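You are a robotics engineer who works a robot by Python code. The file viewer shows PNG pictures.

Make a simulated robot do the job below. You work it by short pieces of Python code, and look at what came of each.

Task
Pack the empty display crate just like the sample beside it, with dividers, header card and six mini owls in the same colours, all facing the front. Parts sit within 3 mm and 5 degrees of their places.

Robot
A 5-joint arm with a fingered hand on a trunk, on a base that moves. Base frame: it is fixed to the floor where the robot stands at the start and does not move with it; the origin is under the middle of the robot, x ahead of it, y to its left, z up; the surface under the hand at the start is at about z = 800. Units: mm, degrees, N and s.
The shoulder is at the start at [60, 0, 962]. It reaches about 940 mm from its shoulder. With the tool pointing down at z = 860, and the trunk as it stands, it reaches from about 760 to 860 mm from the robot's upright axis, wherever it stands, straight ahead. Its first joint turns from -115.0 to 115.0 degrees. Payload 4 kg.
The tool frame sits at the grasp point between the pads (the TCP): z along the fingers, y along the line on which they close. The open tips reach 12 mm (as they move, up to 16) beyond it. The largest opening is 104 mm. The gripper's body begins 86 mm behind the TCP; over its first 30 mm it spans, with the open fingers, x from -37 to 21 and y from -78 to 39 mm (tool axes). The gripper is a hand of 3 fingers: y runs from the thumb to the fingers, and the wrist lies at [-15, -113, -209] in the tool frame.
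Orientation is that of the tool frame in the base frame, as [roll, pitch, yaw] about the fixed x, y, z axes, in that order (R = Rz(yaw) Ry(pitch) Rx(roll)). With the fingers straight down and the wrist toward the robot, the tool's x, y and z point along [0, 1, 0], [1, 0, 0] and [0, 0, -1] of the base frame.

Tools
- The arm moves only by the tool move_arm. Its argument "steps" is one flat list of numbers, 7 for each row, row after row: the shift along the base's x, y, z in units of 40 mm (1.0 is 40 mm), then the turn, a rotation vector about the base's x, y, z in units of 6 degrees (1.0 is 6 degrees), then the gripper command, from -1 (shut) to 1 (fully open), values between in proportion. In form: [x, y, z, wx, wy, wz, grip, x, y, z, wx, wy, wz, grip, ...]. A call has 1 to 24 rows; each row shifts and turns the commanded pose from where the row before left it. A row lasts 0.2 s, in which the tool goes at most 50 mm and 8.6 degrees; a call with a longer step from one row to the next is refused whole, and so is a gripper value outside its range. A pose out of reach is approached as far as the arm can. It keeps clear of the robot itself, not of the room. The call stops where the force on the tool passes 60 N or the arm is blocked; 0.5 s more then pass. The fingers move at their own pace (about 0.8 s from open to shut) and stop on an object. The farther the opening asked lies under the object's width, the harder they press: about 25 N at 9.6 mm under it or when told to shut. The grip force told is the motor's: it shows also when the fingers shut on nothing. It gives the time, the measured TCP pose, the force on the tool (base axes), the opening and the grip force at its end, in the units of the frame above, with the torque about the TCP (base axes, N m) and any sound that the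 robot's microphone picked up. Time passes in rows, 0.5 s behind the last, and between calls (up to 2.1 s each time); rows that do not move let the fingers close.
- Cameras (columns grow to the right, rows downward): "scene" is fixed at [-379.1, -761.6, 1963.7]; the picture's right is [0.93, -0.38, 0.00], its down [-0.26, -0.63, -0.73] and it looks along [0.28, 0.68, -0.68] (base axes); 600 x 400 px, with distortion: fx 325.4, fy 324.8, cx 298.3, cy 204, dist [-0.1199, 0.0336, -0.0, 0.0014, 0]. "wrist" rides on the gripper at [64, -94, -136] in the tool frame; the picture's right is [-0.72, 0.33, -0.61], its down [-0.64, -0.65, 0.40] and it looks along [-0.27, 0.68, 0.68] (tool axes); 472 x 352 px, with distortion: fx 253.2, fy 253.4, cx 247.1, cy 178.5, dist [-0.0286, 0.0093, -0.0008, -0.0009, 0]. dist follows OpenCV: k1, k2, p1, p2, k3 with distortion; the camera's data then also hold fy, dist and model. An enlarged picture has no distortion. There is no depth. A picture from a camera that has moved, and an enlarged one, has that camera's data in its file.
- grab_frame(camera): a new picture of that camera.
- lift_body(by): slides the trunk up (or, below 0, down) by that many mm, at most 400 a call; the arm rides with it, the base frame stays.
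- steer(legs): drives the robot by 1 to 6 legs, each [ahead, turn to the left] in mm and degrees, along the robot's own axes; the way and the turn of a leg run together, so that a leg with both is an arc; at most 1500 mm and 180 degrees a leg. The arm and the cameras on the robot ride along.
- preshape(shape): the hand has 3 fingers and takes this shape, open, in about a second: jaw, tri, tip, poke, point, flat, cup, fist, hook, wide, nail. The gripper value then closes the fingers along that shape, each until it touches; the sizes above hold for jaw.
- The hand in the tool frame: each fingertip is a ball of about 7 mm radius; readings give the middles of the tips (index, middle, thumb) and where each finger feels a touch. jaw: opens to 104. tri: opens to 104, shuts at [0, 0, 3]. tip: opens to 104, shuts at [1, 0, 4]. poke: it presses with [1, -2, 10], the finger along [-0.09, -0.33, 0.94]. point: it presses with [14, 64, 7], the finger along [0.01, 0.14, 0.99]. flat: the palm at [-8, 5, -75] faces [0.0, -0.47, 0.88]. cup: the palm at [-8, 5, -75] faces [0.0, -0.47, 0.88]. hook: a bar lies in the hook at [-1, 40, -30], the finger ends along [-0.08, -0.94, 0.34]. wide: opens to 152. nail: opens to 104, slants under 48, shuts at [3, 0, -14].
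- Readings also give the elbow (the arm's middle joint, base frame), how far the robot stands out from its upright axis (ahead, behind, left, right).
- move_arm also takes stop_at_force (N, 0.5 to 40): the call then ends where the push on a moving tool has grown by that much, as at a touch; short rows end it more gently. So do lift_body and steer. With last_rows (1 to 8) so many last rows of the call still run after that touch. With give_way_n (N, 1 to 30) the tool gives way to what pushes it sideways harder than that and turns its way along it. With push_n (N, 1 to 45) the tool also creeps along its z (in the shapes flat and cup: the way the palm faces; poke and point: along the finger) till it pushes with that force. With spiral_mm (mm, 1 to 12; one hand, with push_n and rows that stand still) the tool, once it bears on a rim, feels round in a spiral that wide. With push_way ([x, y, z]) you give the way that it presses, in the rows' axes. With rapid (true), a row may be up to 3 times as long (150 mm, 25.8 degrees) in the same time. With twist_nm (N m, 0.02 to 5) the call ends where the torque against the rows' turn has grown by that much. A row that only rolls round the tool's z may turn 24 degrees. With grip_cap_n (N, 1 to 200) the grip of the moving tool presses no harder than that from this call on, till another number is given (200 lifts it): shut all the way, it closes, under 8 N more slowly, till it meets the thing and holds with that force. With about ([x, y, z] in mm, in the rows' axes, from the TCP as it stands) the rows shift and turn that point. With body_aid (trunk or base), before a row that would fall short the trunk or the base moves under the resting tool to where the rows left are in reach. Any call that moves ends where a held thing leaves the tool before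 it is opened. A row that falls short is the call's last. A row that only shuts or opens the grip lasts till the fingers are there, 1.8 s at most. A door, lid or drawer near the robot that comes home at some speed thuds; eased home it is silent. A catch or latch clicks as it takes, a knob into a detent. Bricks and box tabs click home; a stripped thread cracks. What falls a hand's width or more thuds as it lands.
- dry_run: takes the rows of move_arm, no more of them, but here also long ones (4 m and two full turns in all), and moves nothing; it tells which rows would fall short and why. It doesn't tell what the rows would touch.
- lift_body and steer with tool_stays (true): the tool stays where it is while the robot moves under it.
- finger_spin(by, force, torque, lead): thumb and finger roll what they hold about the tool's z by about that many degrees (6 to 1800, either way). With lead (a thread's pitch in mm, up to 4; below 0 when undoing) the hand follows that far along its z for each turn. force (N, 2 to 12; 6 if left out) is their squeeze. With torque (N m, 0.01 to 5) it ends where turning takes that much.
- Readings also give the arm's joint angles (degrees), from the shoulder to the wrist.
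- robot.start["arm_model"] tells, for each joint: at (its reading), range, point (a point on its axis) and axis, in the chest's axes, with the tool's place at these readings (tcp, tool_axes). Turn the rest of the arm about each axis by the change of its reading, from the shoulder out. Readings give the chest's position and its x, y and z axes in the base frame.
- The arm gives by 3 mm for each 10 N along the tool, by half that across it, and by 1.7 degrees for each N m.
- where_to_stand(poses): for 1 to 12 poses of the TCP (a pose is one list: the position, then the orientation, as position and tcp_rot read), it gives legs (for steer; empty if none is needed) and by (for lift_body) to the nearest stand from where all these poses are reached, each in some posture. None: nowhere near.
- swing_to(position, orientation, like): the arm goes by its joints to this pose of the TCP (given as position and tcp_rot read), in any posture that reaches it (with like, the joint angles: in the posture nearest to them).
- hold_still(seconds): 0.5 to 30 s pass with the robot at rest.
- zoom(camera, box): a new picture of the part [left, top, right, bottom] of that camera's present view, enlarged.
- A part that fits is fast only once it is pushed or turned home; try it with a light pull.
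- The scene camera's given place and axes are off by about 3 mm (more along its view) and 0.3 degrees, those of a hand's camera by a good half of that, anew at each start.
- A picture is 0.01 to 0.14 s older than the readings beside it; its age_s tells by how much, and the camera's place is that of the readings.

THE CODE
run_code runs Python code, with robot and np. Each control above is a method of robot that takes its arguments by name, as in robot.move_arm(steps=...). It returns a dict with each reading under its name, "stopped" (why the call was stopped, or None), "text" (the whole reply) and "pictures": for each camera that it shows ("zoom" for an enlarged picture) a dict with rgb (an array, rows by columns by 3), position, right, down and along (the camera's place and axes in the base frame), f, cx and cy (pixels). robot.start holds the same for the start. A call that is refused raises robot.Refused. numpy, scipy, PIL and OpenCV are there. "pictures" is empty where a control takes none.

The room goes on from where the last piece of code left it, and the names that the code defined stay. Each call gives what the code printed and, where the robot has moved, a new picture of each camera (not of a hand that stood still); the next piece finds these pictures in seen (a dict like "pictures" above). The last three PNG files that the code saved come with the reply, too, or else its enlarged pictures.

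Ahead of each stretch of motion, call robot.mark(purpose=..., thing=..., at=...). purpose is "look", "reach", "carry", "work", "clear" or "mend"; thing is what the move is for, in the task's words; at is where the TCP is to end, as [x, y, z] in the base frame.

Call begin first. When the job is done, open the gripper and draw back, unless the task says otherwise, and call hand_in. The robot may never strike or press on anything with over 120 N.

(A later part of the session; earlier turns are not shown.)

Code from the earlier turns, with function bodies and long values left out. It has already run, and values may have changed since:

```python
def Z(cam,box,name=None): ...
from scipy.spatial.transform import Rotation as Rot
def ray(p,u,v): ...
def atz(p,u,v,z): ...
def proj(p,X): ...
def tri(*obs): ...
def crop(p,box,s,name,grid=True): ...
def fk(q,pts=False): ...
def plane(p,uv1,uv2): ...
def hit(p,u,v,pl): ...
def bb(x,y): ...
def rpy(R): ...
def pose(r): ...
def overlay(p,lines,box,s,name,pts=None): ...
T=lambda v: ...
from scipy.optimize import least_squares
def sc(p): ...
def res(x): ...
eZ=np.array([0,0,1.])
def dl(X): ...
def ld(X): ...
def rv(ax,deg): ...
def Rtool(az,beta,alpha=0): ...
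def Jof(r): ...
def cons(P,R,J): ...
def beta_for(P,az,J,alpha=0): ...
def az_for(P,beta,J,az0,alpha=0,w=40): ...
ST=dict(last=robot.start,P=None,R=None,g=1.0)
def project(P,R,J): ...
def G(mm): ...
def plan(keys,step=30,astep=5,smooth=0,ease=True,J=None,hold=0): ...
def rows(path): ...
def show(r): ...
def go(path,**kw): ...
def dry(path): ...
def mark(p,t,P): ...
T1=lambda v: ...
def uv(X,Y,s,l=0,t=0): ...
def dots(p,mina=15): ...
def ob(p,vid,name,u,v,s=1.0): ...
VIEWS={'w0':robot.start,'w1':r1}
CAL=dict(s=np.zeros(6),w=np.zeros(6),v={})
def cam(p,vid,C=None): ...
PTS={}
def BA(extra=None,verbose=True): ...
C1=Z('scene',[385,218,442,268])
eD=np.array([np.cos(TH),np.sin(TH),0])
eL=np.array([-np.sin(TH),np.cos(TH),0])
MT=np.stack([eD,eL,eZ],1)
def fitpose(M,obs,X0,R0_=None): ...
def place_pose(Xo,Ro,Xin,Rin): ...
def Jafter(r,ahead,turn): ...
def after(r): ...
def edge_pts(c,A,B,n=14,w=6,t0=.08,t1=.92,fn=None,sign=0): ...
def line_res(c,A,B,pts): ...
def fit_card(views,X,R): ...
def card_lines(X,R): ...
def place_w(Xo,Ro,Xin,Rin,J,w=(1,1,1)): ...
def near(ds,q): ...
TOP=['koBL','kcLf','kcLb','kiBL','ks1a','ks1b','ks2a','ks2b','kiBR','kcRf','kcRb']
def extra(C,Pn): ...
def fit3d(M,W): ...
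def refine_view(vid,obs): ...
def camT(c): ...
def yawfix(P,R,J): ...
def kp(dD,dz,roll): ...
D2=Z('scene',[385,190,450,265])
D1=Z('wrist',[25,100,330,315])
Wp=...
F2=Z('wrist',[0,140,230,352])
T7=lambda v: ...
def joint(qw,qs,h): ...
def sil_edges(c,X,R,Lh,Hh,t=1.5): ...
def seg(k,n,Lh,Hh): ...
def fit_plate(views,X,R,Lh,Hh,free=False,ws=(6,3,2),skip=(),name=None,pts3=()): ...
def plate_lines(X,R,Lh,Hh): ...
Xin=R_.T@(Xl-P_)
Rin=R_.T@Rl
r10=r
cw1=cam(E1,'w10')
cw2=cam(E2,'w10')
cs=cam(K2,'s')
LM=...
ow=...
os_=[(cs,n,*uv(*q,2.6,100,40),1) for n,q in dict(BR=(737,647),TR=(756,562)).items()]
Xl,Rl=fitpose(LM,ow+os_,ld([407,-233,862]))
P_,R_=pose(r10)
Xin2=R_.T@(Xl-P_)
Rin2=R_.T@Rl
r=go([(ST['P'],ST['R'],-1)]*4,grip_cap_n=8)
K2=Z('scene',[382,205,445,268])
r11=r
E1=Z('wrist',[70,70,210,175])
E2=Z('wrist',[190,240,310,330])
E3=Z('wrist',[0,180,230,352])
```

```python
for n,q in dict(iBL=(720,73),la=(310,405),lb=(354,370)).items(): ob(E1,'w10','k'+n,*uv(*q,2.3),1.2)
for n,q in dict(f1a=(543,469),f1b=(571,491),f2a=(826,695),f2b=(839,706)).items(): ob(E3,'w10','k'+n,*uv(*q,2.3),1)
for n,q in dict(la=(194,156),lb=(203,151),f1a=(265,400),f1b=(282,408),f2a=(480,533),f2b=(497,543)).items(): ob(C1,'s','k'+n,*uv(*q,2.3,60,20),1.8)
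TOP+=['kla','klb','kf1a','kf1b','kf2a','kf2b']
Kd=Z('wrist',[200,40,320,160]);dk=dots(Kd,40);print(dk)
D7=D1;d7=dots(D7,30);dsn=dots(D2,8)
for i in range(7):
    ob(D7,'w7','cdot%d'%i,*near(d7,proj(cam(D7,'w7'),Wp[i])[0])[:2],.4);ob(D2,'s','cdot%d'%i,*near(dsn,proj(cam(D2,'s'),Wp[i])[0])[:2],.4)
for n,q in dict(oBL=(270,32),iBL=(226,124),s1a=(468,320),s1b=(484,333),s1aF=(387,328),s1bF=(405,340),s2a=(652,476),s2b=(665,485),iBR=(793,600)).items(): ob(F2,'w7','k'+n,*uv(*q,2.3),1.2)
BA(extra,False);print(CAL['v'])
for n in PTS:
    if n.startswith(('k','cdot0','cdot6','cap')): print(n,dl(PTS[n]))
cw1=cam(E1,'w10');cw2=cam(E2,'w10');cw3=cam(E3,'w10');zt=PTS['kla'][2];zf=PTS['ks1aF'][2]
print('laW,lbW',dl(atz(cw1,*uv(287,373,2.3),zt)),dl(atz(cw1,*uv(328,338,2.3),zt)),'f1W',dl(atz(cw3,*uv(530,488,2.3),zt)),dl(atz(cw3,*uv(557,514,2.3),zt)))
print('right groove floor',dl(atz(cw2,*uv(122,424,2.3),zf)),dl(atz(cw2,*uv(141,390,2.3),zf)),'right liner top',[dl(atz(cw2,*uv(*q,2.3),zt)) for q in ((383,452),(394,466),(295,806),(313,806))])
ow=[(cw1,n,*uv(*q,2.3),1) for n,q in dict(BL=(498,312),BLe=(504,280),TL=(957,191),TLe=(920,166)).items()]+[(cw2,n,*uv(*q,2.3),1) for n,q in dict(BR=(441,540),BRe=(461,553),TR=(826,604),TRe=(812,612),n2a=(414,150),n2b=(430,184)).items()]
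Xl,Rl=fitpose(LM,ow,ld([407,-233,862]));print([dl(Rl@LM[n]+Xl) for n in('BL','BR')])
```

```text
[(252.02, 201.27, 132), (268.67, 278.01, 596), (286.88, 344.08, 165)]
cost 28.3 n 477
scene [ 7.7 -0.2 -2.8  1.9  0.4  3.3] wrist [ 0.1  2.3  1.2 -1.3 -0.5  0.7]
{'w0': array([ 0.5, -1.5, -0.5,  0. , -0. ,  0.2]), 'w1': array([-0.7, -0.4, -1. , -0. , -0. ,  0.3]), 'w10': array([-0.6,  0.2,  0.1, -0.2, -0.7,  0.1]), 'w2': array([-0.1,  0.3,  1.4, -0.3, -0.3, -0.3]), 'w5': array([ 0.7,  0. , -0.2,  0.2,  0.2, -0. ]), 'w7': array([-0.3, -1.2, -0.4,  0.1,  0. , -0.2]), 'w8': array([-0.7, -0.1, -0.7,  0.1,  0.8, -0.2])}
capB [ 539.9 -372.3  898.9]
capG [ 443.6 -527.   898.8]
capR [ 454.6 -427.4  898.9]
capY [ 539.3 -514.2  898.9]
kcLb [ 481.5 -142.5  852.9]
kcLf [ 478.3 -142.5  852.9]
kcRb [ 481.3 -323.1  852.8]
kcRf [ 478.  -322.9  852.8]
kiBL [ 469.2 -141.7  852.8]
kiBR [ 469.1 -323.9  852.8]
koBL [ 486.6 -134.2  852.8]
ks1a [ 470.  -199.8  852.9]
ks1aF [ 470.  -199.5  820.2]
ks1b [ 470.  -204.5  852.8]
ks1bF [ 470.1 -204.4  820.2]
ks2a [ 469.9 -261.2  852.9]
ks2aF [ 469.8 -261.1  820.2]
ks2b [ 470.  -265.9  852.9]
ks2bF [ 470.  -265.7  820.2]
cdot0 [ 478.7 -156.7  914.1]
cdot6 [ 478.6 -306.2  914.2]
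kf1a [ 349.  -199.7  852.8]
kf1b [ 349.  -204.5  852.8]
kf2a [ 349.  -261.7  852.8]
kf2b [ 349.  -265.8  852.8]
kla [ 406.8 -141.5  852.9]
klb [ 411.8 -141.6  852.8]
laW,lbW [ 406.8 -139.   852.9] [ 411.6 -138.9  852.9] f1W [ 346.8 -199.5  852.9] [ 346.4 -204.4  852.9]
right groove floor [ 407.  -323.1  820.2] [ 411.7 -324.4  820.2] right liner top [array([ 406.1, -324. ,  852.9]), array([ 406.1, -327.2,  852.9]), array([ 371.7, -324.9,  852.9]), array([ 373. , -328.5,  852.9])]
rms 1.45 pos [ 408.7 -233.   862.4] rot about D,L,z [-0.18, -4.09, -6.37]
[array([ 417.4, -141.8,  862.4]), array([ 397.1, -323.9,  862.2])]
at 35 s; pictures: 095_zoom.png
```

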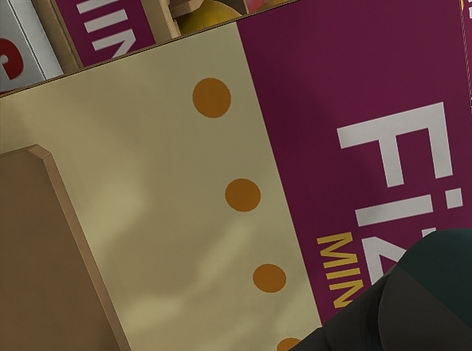

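```python
P_,R_=pose(r11);J0=Jof(r11)
LS=ld([409.3,-232.8,852.8])
Xin=ST['R'].T@(Xl-ST['P']);Rin=ST['R'].T@Rl
print(np.degrees(cons(*place_pose(LS,MT,Xin,Rin),J0)))
Pt,Rt=place_w(LS+[0,0,5],MT,Xin,Rin,J0,(1,3,1))
dry(plan([(Pt,Rt,-1),(Pt-[0,0,38],Rt,-1)],step=6,ease=False))
dry(plan([(ST['P']-[0,0,43],ST['R'],-1)],step=6,ease=False))
```

```text
5.146567067028583
   residual about D,L,z [-0.88, 4.77, -0.88]
every row is in reach
fingertips at the last pose, as now bent (base frame): [[474.0, -53.0, 846.0], [481.0, -67.0, 853.0], [465.0, -63.0, 849.0]]
would fall short: row 3, 6, 8 (row 3: joint 3 at its end (1 is at the shoulder); short by 7.0 mm and 0.0 degrees; the last pose is in reach with the trunk moved by -50.0 mm; with body_aid the robot looks for a place from which the rows are in reach)
fingertips at the last pose, as now bent (base frame): [[470.0, -56.0, 846.0], [474.0, -71.0, 853.0], [460.0, -65.0, 847.0]]
at 35 s; pictures: scene, wrist
```

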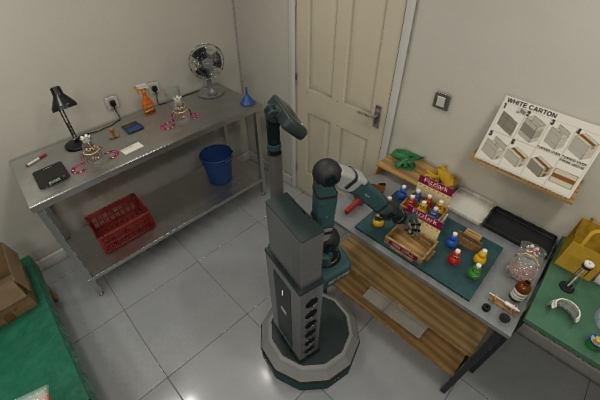

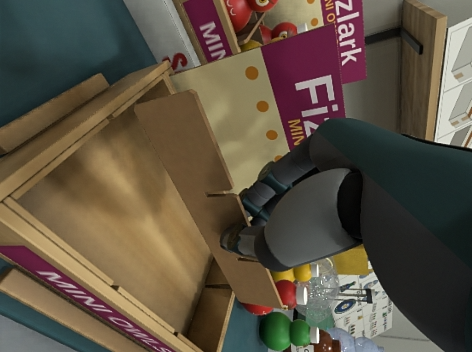

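```python
Rp=rv([0,0,1],-1.8)  # expected spring-back in the pinch
Pt,Rt=place_w(LS+[0,0,7],rv(eD,-1.2)@MT,Rp@Xin,Rp@Rin,J0,(.3,3,.05))
print(dl(Pt-ST['P']),np.degrees(dl(Rot.from_matrix(Rt@ST['R'].T).as_rotvec())))
mark('carry','long divider',Pt-[0,0,40])
r=go(plan([(Pt,Rt,-1)],step=4,astep=2.5,hold=1),grip_cap_n=5)
r12=r;VIEWS['w12']=r12
E1=Z('wrist',[70,70,210,175]);E2=Z('wrist',[190,240,310,330]);K2=Z('scene',[382,205,445,268])
crop(E1,[0,0,472,352],2.3,'a.png');crop(E2,[0,0,472,352],2.3,'b.png');crop(K2,[100,40,520,396],2.6,'c.png')
```

```text
residual about D,L,z [-0.07, 4.02, -0.0]
[ 5.5  0.7 -2.5] [-0.8  7.3  4.8]
t 36.2 stop: None DLz [ 411.9 -234.2  890.4] az 3.8 beta 30.3 alpha -0.6 F [0. 0. 0.] Tq [-0.03, 0.03, -0.03] w 0.3 gf 4.5
   err [ 0.7 -0.4 -2.5] [ 0.1 -0.3 -0.3] tips [[5.4, 5.6, 3.8], [-11.2, 6.7, 3.9], [-0.4, -7.9, 3.3]] q [19.2, -7.0, 0.0, 141.8, 0.0, -0.6, -44.7]
   > touch: [[6.2, 0.3, 4.0], [-11.0, 0.5, 4.6], [0.3, -1.0, 3.6]]
   > joints allow a turn about the tool's z of: [0.0, 0.0]
at 36 s; pictures: scene, wrist, a.png, b.png, c.png
```

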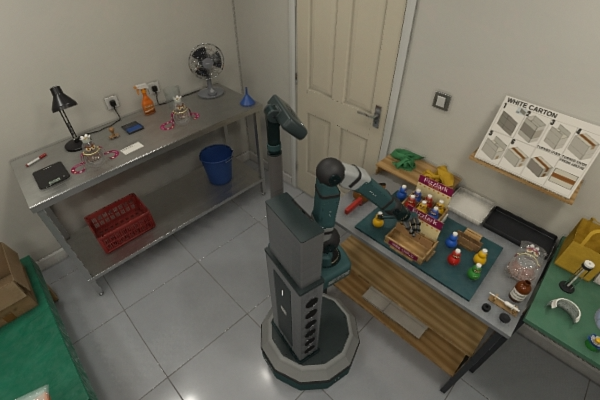

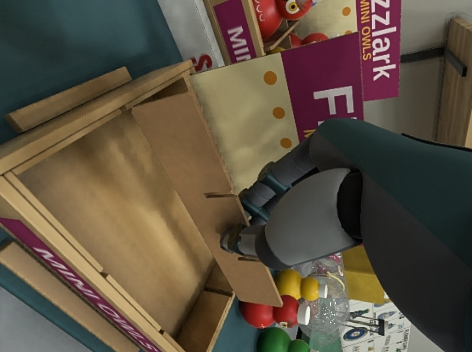

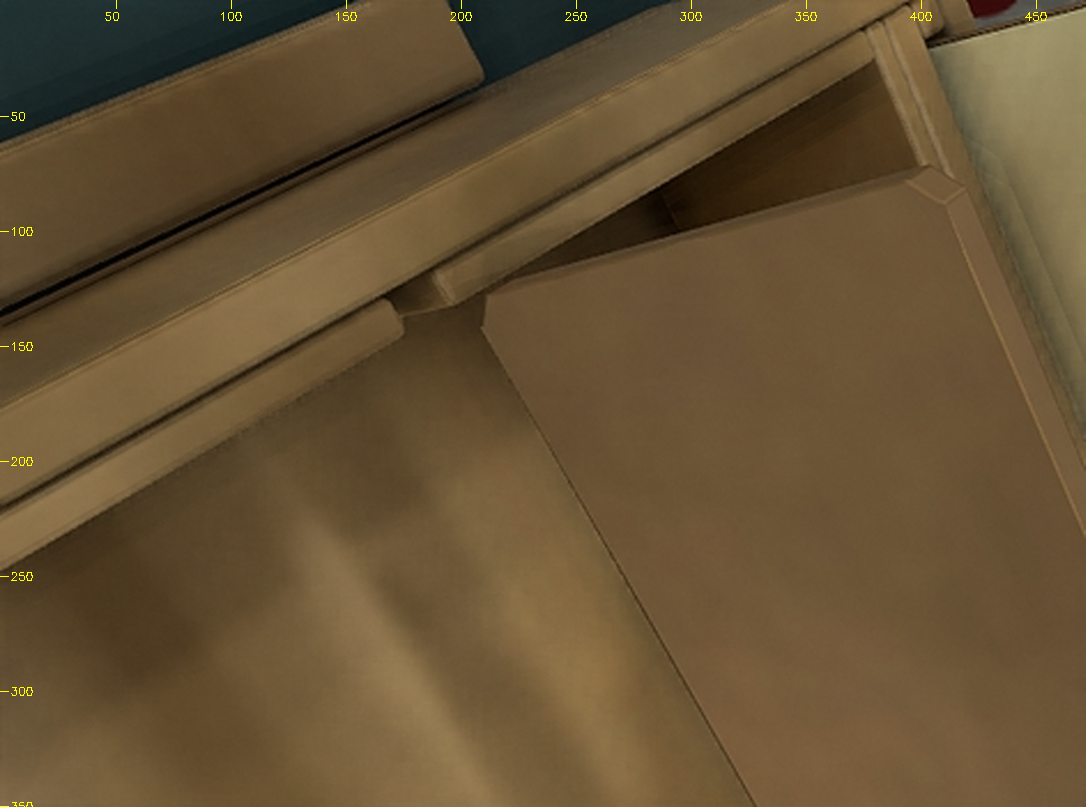

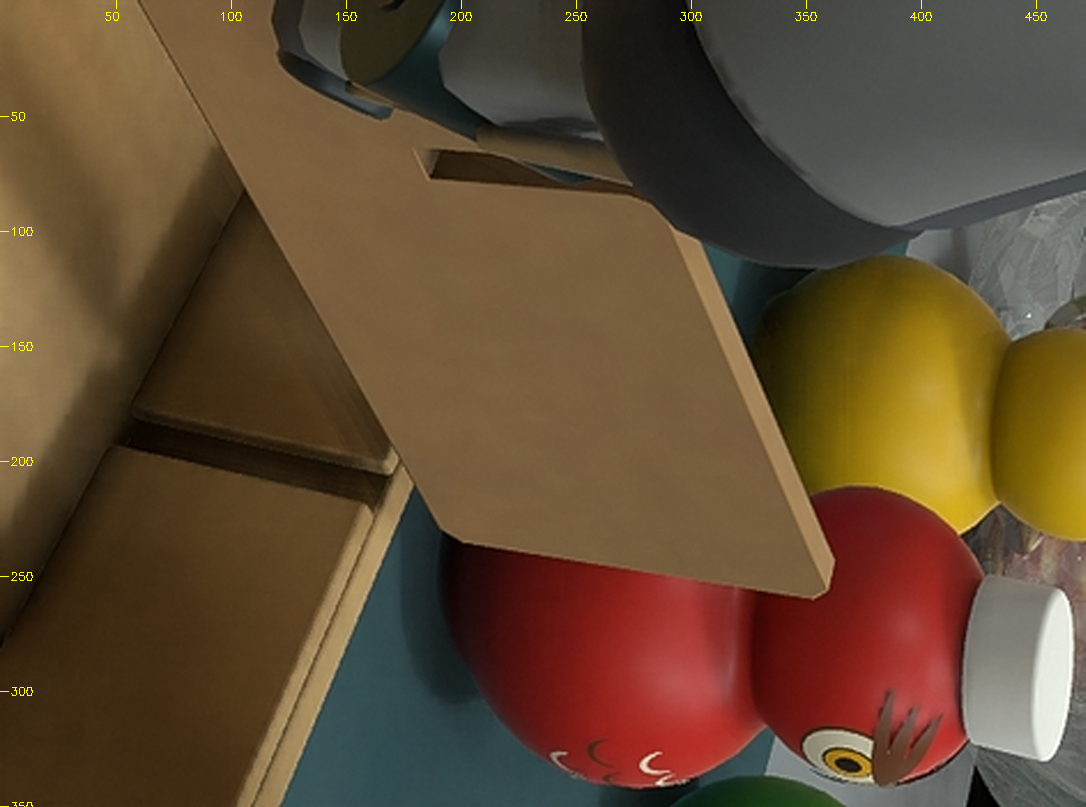

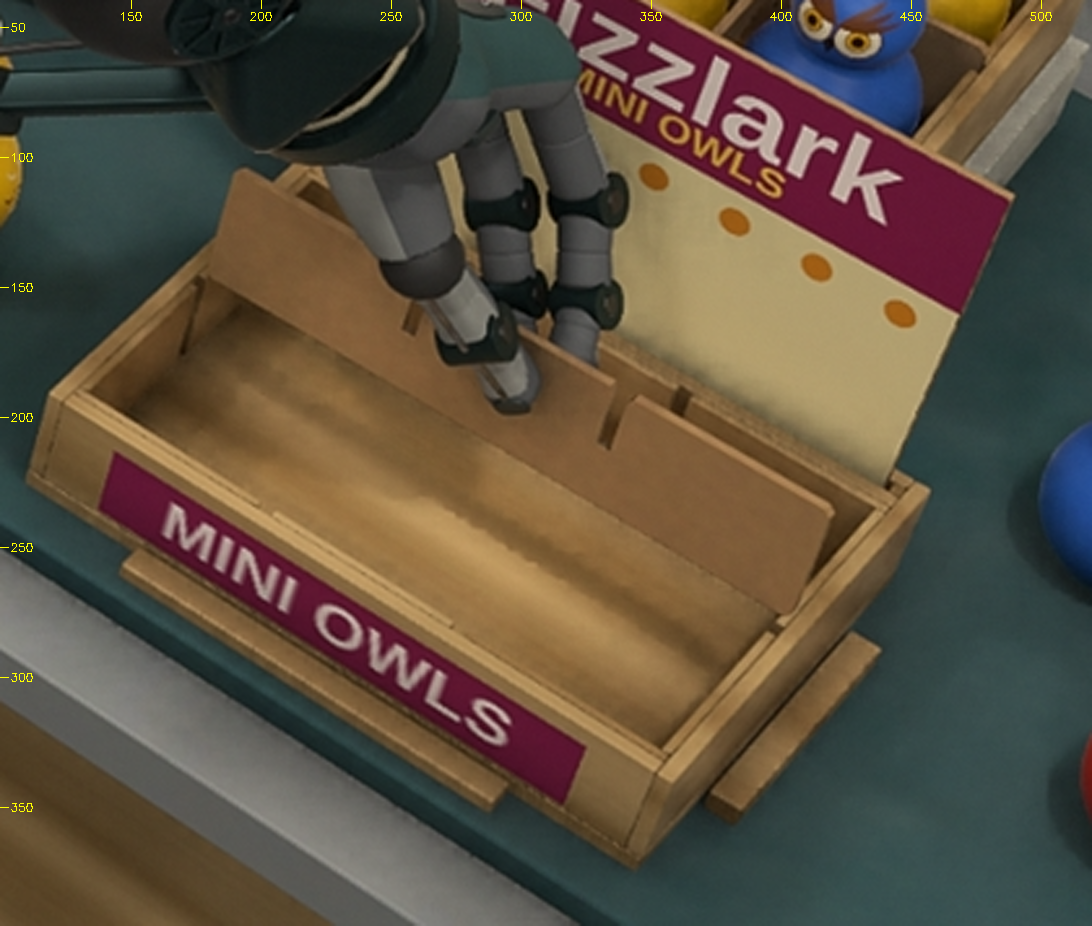

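```python
KR=dict(ra=ld([406.9,-323.9,852.8]),rb=ld([411.7,-323.9,852.8]),raF=ld([406.9,-323.9,820.2]),rbF=ld([411.7,-323.9,820.2]))
refine_view('w12',[(E1,PTS['k'+n],*uv(*q,2.3),1.5) for n,q in dict(iBL=(877,63),la=(405,331),lb=(455,304)).items()]+[(E2,KR[n],*uv(*q,2.3),2) for n,q in dict(ra=(368,505),rb=(386,472),raF=(109,446),rbF=(130,412)).items()])
def LMod(Lh,Hh,c,nx,nh): return dict(BL=[-1.5,Lh-c,0],BLe=[-1.5,Lh,c],BR=[-1.5,-Lh+c,0],BRe=[-1.5,-Lh,c],TL=[-1.5,Lh-c,Hh],TLe=[-1.5,Lh,Hh-c],TR=[-1.5,-Lh+c,Hh],TRe=[-1.5,-Lh,Hh-c],n2a=[-1.5,-30.75+nx,nh],n2b=[-1.5,-30.75-nx,nh],n1a=[-1.5,30.75+nx,nh],n1b=[-1.5,30.75-nx,nh])
cw1=cam(E1,'w12');cw2=cam(E2,'w12');cs=cam(K2,'s')
ow=[(cw1,n,*uv(*q,2.3),1) for n,q in dict(BL=(481,328),BLe=(486,296),TL=(943,205),TLe=(904,180)).items()]+[(cw2,n,*uv(*q,2.3),1) for n,q in dict(BR=(442,526),BRe=(463,541),TR=(827,590),TRe=(813,599),n2a=(413,148),n2b=(429,180)).items()]
os_=[(cs,n,*uv(*q,2.6,100,40),1) for n,q in dict(BL=(210,279),BR=(783,615),BRe=(792,612),TL=(243,174),TR=(826,509),n2a=(597,441),n2b=(610,449),n1a=(402,328),n1b=(414,335)).items()]
def f(x):
    M=LMod(*x[6:]);R=Rot.from_rotvec(x[:3]*.01).as_matrix()@MT
    return np.concatenate([(proj(c,R@M[n]+x[3:6])[0]-[u,v])/s for c,n,u,v,s in ow+os_])
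s=least_squares(f,np.r_[0,0,0,LS,93.5,40,2,2,20]);print(np.round(s.x[6:],2).tolist(),np.sqrt(np.mean(s.fun**2)),s.fun)
LM=LMod(*s.x[6:]);Xl,Rl=fitpose(LM,ow+os_,LS);print([dl(Rl@LM[n]+Xl) for n in('BLe','BRe')])
X2,R2=fitpose(LMod(93.5,40,2,2,20),ow,LS);print([dl(R2@LM[n]+X2) for n in('BLe','BRe')])
```

```text
w12 [ 0.3  0.1  1.3  0.1  0.8 -0.6] rms 0.65
[93.19, 41.87, 2.02, 2.08, 20.48] 0.516602173695614 [ 0.1 -0.2 -0.1 -0.   0.1  0.2  0.   0.4 -0.5  0.5  0.6 -0.   0.4  0.1 -0.1 -0.2  0.5 -0.6  0.5 -0.8  0.2 -0.6 -0.3  0.2 -0.4  1.  -1.3 -0.4 -0.5
  0.4 -0.6  0.9 -0.4  0.9 -0.4  0.7 -0.   0.9]
rms 0.52 pos [ 410.3 -234.3  858.7] rot about D,L,z [-1.61, 2.46, -0.9]
[array([ 410.3, -141.1,  858.1]), array([ 407.5, -327.4,  863.4])]
rms 2.15 pos [ 409.1 -234.   860.3] rot about D,L,z [-1.02, 3.73, -0.4]
[array([ 408.4, -140.7,  860.7]), array([ 407.2, -327.1,  864. ])]
at 36 s; pictures: none, as the robot has not moved
```

```python
LH,HH=93.2,42.0;LM=LMod(LH,HH,2,2,20.7)
Xin=ST['R'].T@(Xl-ST['P']);Rin=ST['R'].T@Rl
Pt,Rt=place_w(LS+ld([-.2,-.1,1.0]),rv(eD,-1.2)@MT,Xin,Rin,J0,(.2,3,.03))
print(dl(Pt-ST['P']),np.degrees(dl(Rot.from_matrix(Rt@ST['R'].T).as_rotvec())))
mark('work','long divider',Pt-[0,0,34])
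r=go([(Pt+[0,0,3.5],Rt,-1),(Pt+[0,0,2],Rt,-1),(Pt,Rt,-1)],stop_at_force=3)
def look_long(tag):
    global E1,E2,K2
    E1=Z('wrist',[70,70,210,175]);E2=Z('wrist',[190,240,310,330]);K2=Z('scene',[382,205,445,268])
    crop(E1,[100,50,340,230],4,'a.png');crop(E2,[40,120,280,300],4,'b.png');crop(K2,[100,40,520,396],2.6,'c.png')
look_long(0)
```

```text
residual about D,L,z [-0.03, 4.5, -0.0]
[ 0.   1.2 -4.9] [0.4 2.1 0.9]
t 37.3 stop: None DLz [ 413.2 -232.1  886.4] az 4.7 beta 29.5 alpha -2.6 F [ 0.3 -0.6  0.2] Tq [0.0, 0.02, 0.02] w 0.3 gf 4.9
   err [ 2.   0.5 -1.6] [ 0.3 -0.2 -0.4] tips [[5.4, 5.6, 3.8], [-11.2, 6.7, 3.9], [-0.4, -7.9, 3.3]] q [18.9, -6.1, 0.0, 140.7, 0.0, 1.5, -45.3]
   > touch: [[5.4, 0.7, 4.5], [-9.7, 0.1, 4.1], [-0.3, -1.5, 4.6]]
   > joints allow a turn about the tool's z of: [0.0, 0.0]
at 37 s; pictures: scene, wrist, a.png, b.png, c.png
```

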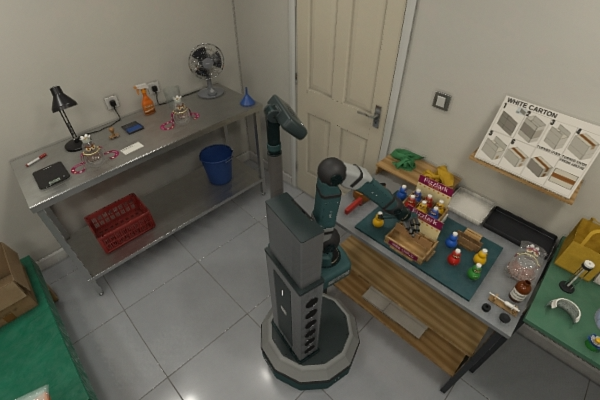

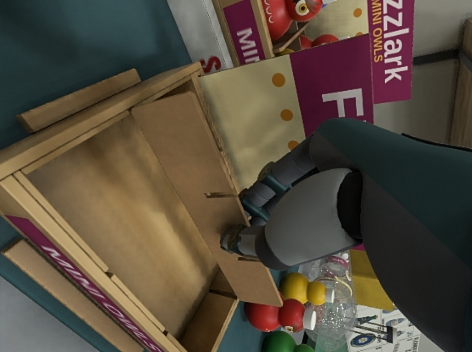

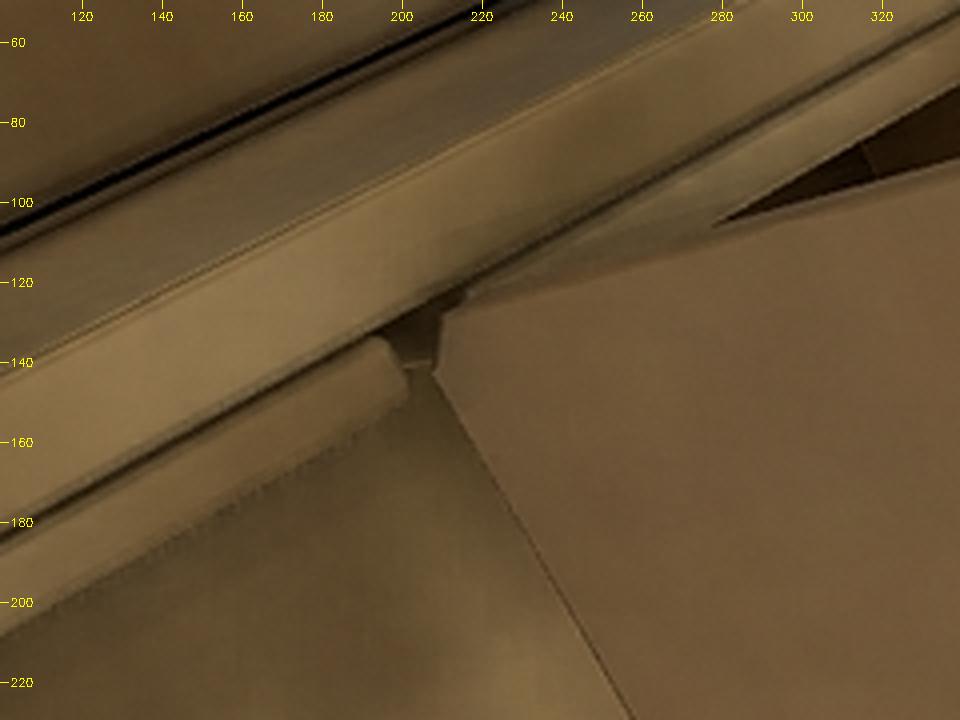

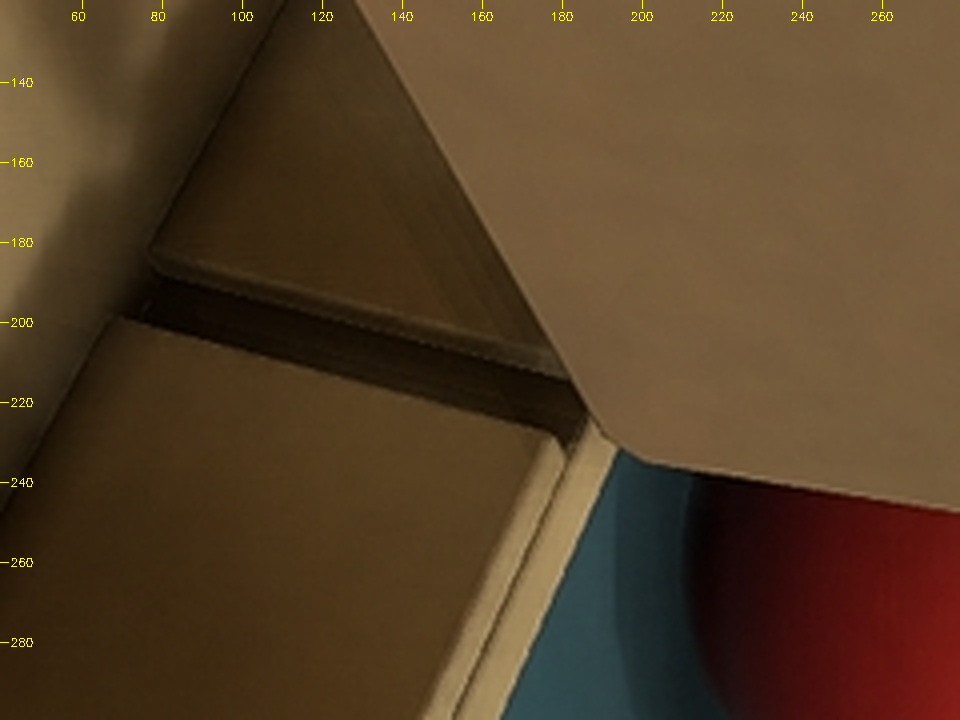

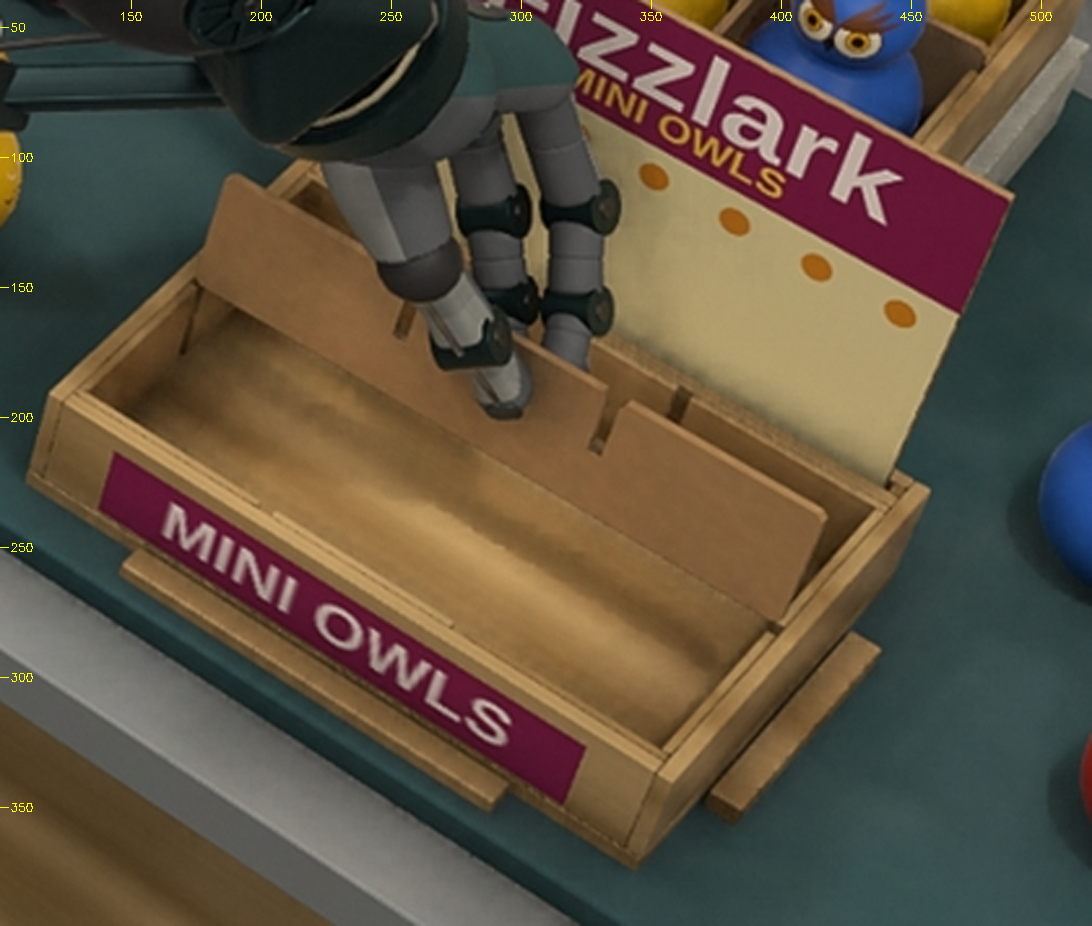

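```python
r13=r;VIEWS['w13']=r13
u1=lambda x,y:uv(x,y,4,100,50);u2=lambda x,y:uv(x,y,4,40,120)
refine_view('w13',[(E1,PTS['kla'],*u1(408,397),1.5),(E1,ld([406.8,-139,852.8]),*u1(385,337),1.5),(E2,KR['ra'],*u2(552,432),2),(E2,KR['raF'],*u2(112,314),2),(E2,KR['rbF'],*u2(148,254),2)])
cw1=cam(E1,'w13');cw2=cam(E2,'w13');cs=cam(K2,'s')
o5,B5=camT(cam(ow[0][0],'none',dict(w=np.zeros(6),v={})));o6,B6=camT(cw1)
Rr=B6@np.linalg.inv(B5);Xn=Rr@(Xl-o5)+o6;Rn=Rr@Rl
print('if rigid',[dl(Rn@LM[n]+Xn) for n in('BLe','BRe')],proj(cw1,[Rn@LM[n]+Xn for n in('BL','BLe')]),u1(433,373),u1(443,315),proj(cw2,[Rn@LM[n]+Xn for n in('BR','BRe')]),u2(607,438),u2(645,462))
ow2=[(cw1,'BL',*u1(433,373),1),(cw1,'BLe',*u1(443,315),1),(cw2,'BR',*u2(607,438),1),(cw2,'BRe',*u2(645,462),1)]
os2=[(cs,n,*uv(*q,2.6,100,40),1) for n,q in dict(BL=(203,285),BR=(778,622),TL=(235,177),TR=(822,515),n2a=(590,447),n2b=(602,455),n1a=(394,333),n1b=(404,340)).items()]
X2,R2=fitpose(LM,ow2+os2,LS);print([dl(R2@LM[n]+X2) for n in('BLe','BRe')])
```

```text
w13 [ 0.6  0.1 -1.4  0.4 -0.2  0.4] rms 0.47
if rigid [array([ 408.1, -138.9,  855.5]), array([ 407.4, -325.3,  859.1])] [[209.  142.1]
 [210.8 128.4]] (207.875, 142.875) (210.375, 128.375) [[191.4 229. ]
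 [201.5 235. ]] (191.375, 229.125) (200.875, 235.125)
rms 0.76 pos [ 409.7 -232.5  854.2] rot about D,L,z [-1.54, 6.9, -0.61]
[array([ 409.3, -139.3,  853.8]), array([ 407.6, -325.6,  858.9])]
at 37 s; pictures: none, as the robot has not moved
```

```python
Pc=ST['P'].copy();Rc_=rv(eZ,.2)@rv(eD,.1)@ST['R']
r=go(plan([(Pc+ld([-.4,-.5,-1.5]),Rc_,-1),(Pc+ld([-.6,-.6,-10]),Rc_,-1)],step=2.5,ease=False),stop_at_force=3)
look_long(0)
```

```text
t 39.2 stop: stopped in row 5: the force on the tool changed by as much as was asked; the commanded pose now lies on the row's line, as far along as the tool got DLz [ 411.3 -232.9  879.5] az 4.8 beta 29.7 alpha -2.8 F [0.4 1.2 1.1] Tq [0.01, -0.01, -0.05] w 0.3 gf 5.1
   err [0.7 0.3 1.5] [ 0.2 -0.2 -0.3] tips [[5.4, 5.6, 3.8], [-11.1, 4.8, 3.9], [-0.4, -7.9, 3.3]] q [18.9, -5.1, 0.0, 141.4, 0.0, -0.2, -45.6]
   > touch: [[7.0, 1.1, 3.4], [-9.7, 0.1, 4.1], [0.3, -2.3, 3.2]]
   > joints allow a turn about the tool's z of: [0.0, 0.0]
   > stopped in row 5: the force on the tool changed by as much as was asked; the commanded pose now lies on the row's line, as far along as the tool got
at 39 s; pictures: scene, wrist, a.png, b.png, c.png
```

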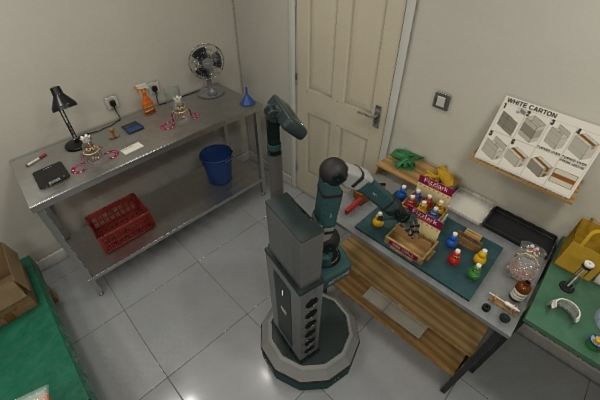

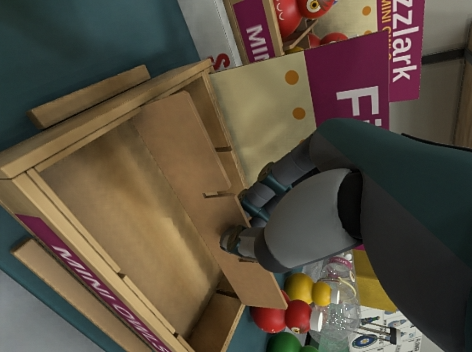

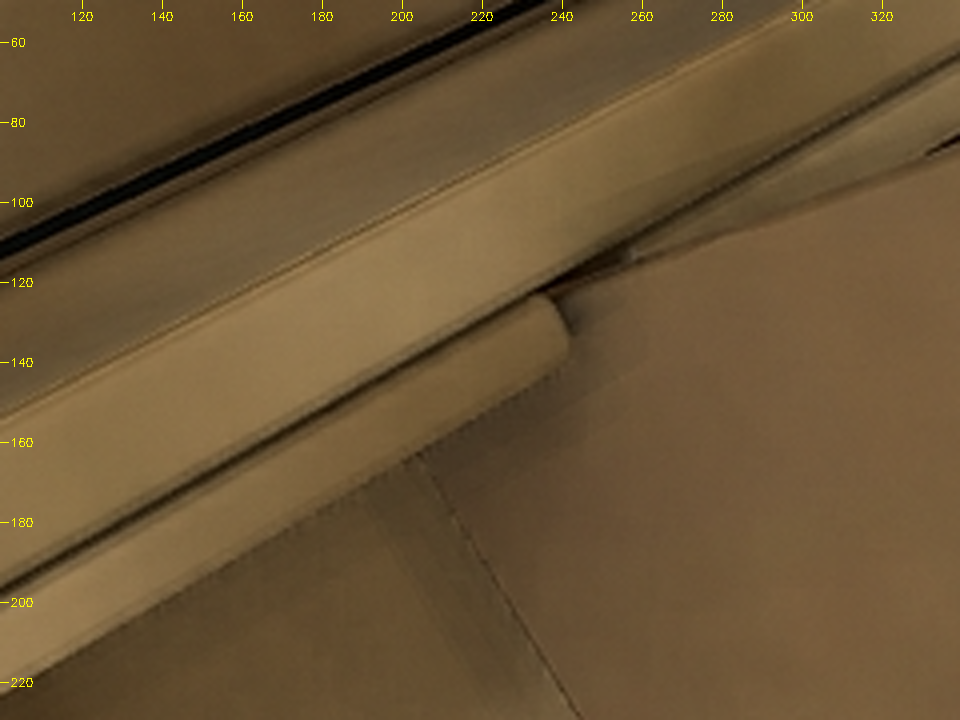

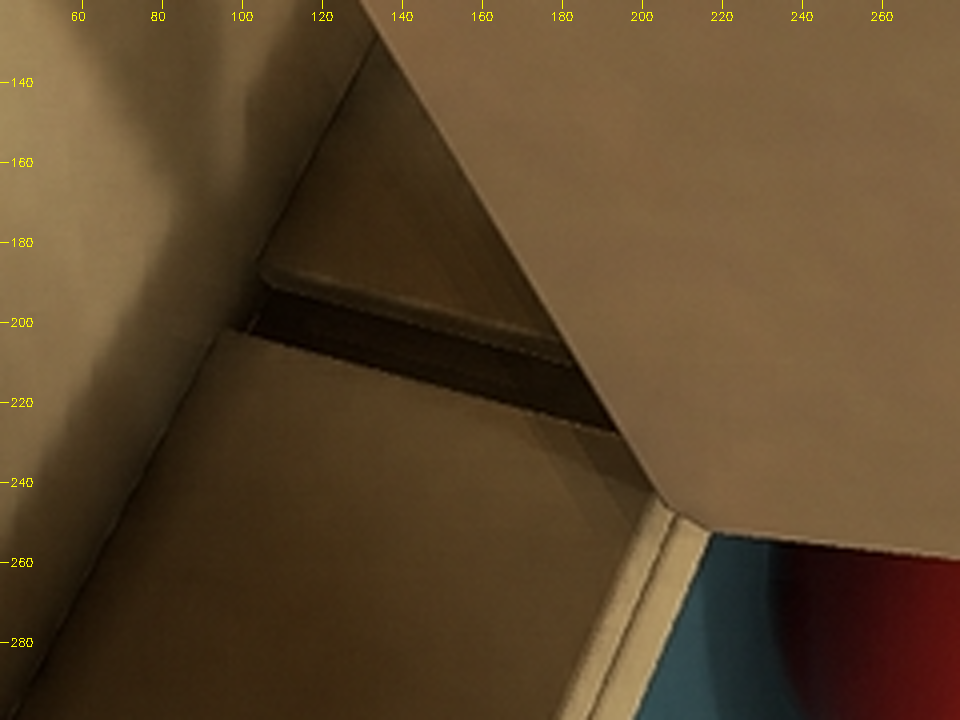

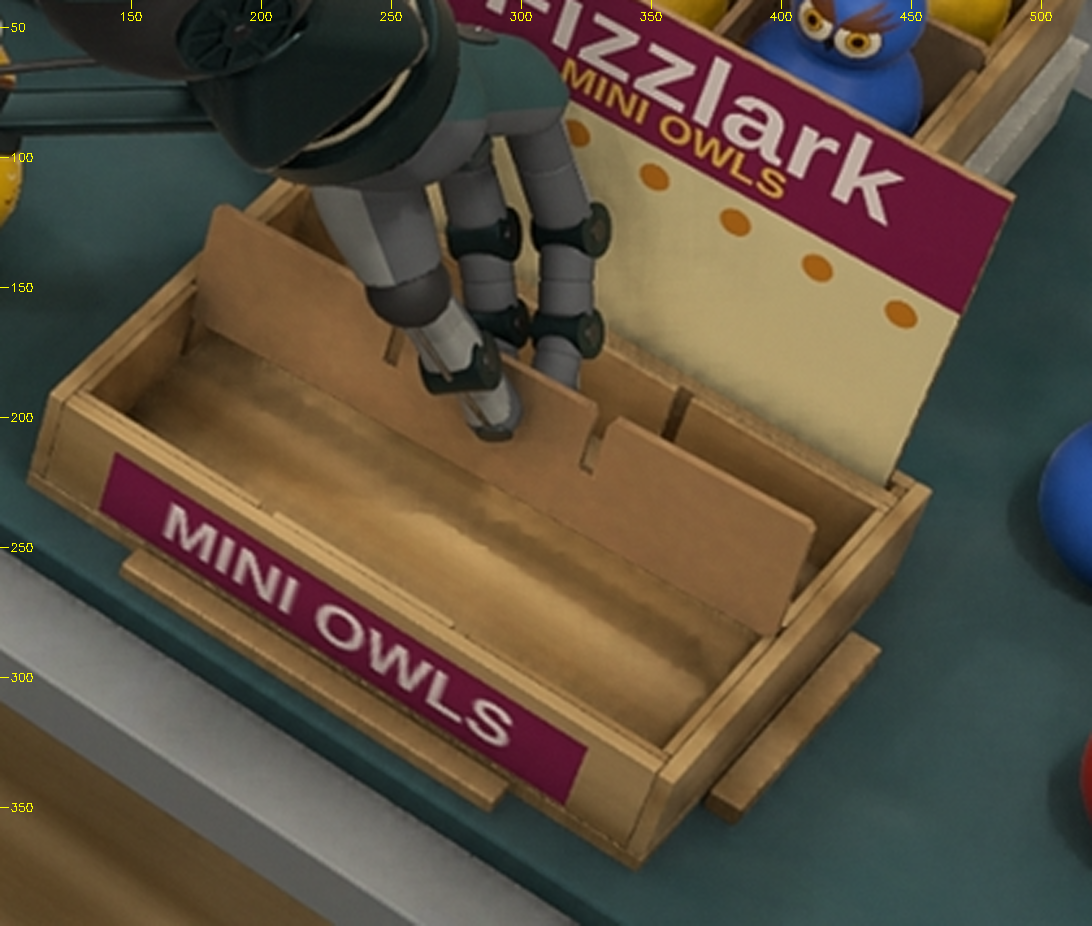

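```python
r14=r;VIEWS['w14']=r14
refine_view('w14',[(E1,PTS['kla'],*u1(572,347),1.5),(E1,ld([406.8,-139,852.8]),*u1(545,294),1.5),(E2,KR['raF'],*u2(221,327),2),(E2,KR['rbF'],*u2(256,263),2)])
cw1=cam(E1,'w14');cw2=cam(E2,'w14');cs=cam(K2,'s')
ow2=[(cw2,'BR',*u2(668,510),1),(cw2,'BRe',*u2(712,533),1)]
os2=[(cs,n,*uv(*q,2.6,100,40),1) for n,q in dict(BR=(765,636),TL=(226,207),TR=(812,522),n2a=(580,465),n2b=(593,473),n1a=(385,358),n1b=(396,365)).items()]
X2,R2=fitpose(LM,ow2+os2,LS)
K1=Z('wrist',[110,70,310,320]);cw=cam(K1,'w14')
X2,R2=fit_plate([cw],X2,R2,LH,HH,ws=(5,3,2),pts3=[(c,LM[n],(u,v),s) for c,n,u,v,s in ow2+os2])
print([dl(R2@LM[n]+X2) for n in('BL','BR','BRe')],dl(atz(cw2,*u2(668,510),852.8)))
overlay(cw,plate_lines(X2,R2,LH,HH),[60,0,420,352],3,'a.png')
```

```text
w14 [-0.9 -0.2  0.1 -0.  -0.6  0.3] rms 0.37
rms 0.46 pos [ 406.6 -233.7  847.4] rot about D,L,z [-3.98, 9.29, -1.15]
med 0.25 pos [ 406.3 -233.6  847.5] rot [-3.97, 6.33, -0.87] size 186.4 42.0
[array([ 405.8, -142.6,  841.3]), array([ 403.8, -324.5,  854. ]), array([ 404. , -326.4,  856.1])] [ 404.8 -326.9  852.8]
at 39 s; pictures: a.png
```

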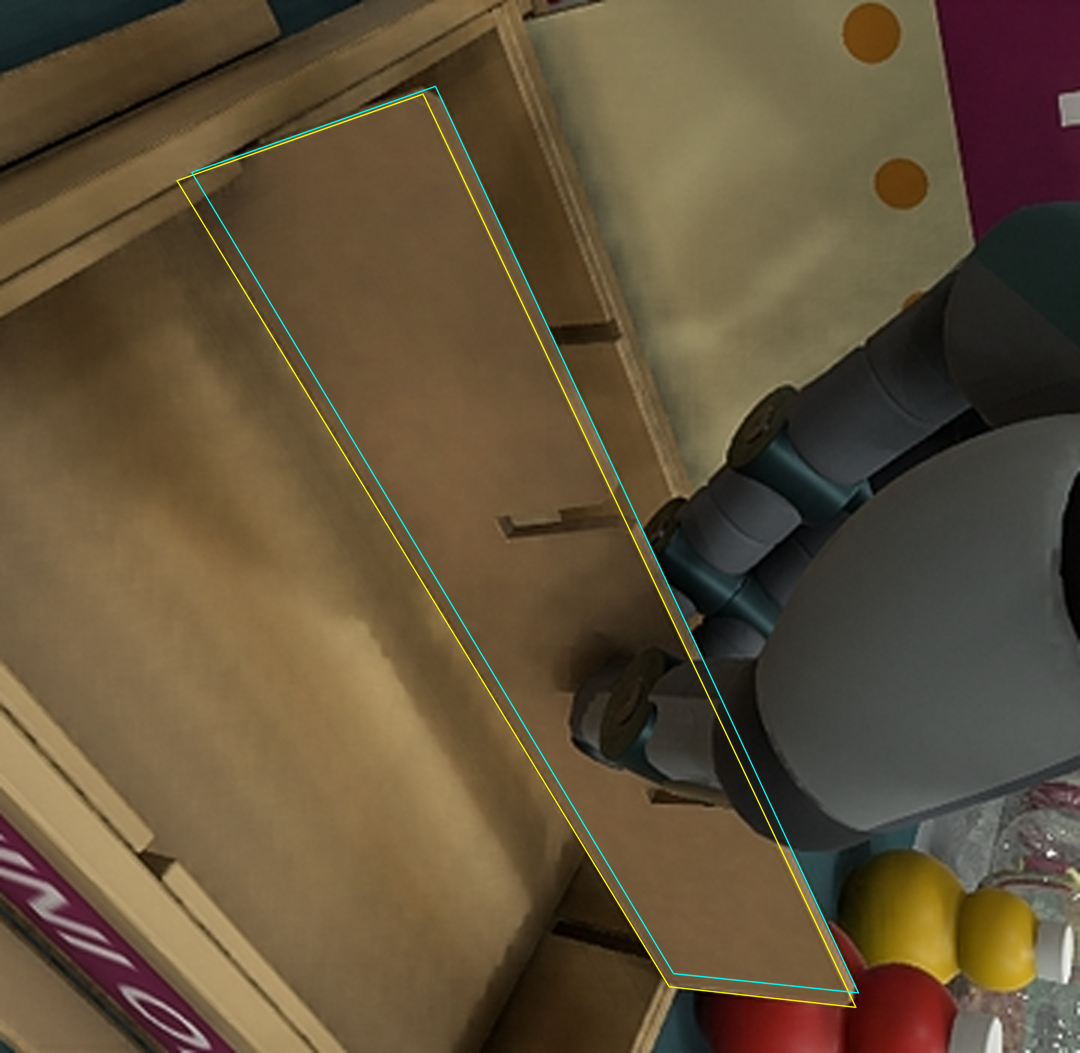

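```python
Xin=ST['R'].T@(X2+ld([.5,-.3,0])-ST['P']);Rin=ST['R'].T@R2
Pt,Rt=place_w(LS+ld([0,.1,-1.6]),rv(eD,-2.0)@MT,Xin,Rin,J0,(.2,3,.03))
print(dl(Pt-ST['P']),np.degrees(dl(Rot.from_matrix(Rt@ST['R'].T).as_rotvec())))
```

```text
residual about D,L,z [-0.07, 10.34, -0.0]
[4.8 0.1 3.3] [2.  4.  0.8]
at 39 s; pictures: none, as the robot has not moved
```

```python
Pc=ST['P'].copy();Rc_=rv(eZ,.3)@rv(eL,.6)@ST['R']
mark('mend','long divider',Pc+ld([2.3,.5,1.5]))
r=go([(Pc+ld([.3,.4,1.5]),Rc_,-1),(Pc+ld([2.3,.5,1.5]),Rc_,-1)],stop_at_force=4)
look_long(0)
```

```text
t 40.0 stop: None DLz [ 413.9 -233.9  879.2] az 5.3 beta 29.6 alpha -3.6 F [-0.1 -0.4 -0.4] Tq [0.03, -0.02, 0.01] w 0.3 gf 5.1
   err [ 0.2 -1.4 -1.8] [0.1 0.2 0.3] tips [[5.4, 5.6, 3.8], [-10.4, 6.0, 4.9], [-0.4, -7.9, 3.3]] q [18.7, -4.7, 0.0, 140.6, 0.0, 0.9, -46.1]
   > touch: [[6.1, 1.7, 3.2], [-10.0, 0.1, 4.6], [0.5, -1.9, 2.8]]
   > joints allow a turn about the tool's z of: [0.0, 0.0]
at 40 s; pictures: scene, wrist, a.png, b.png, c.png
```

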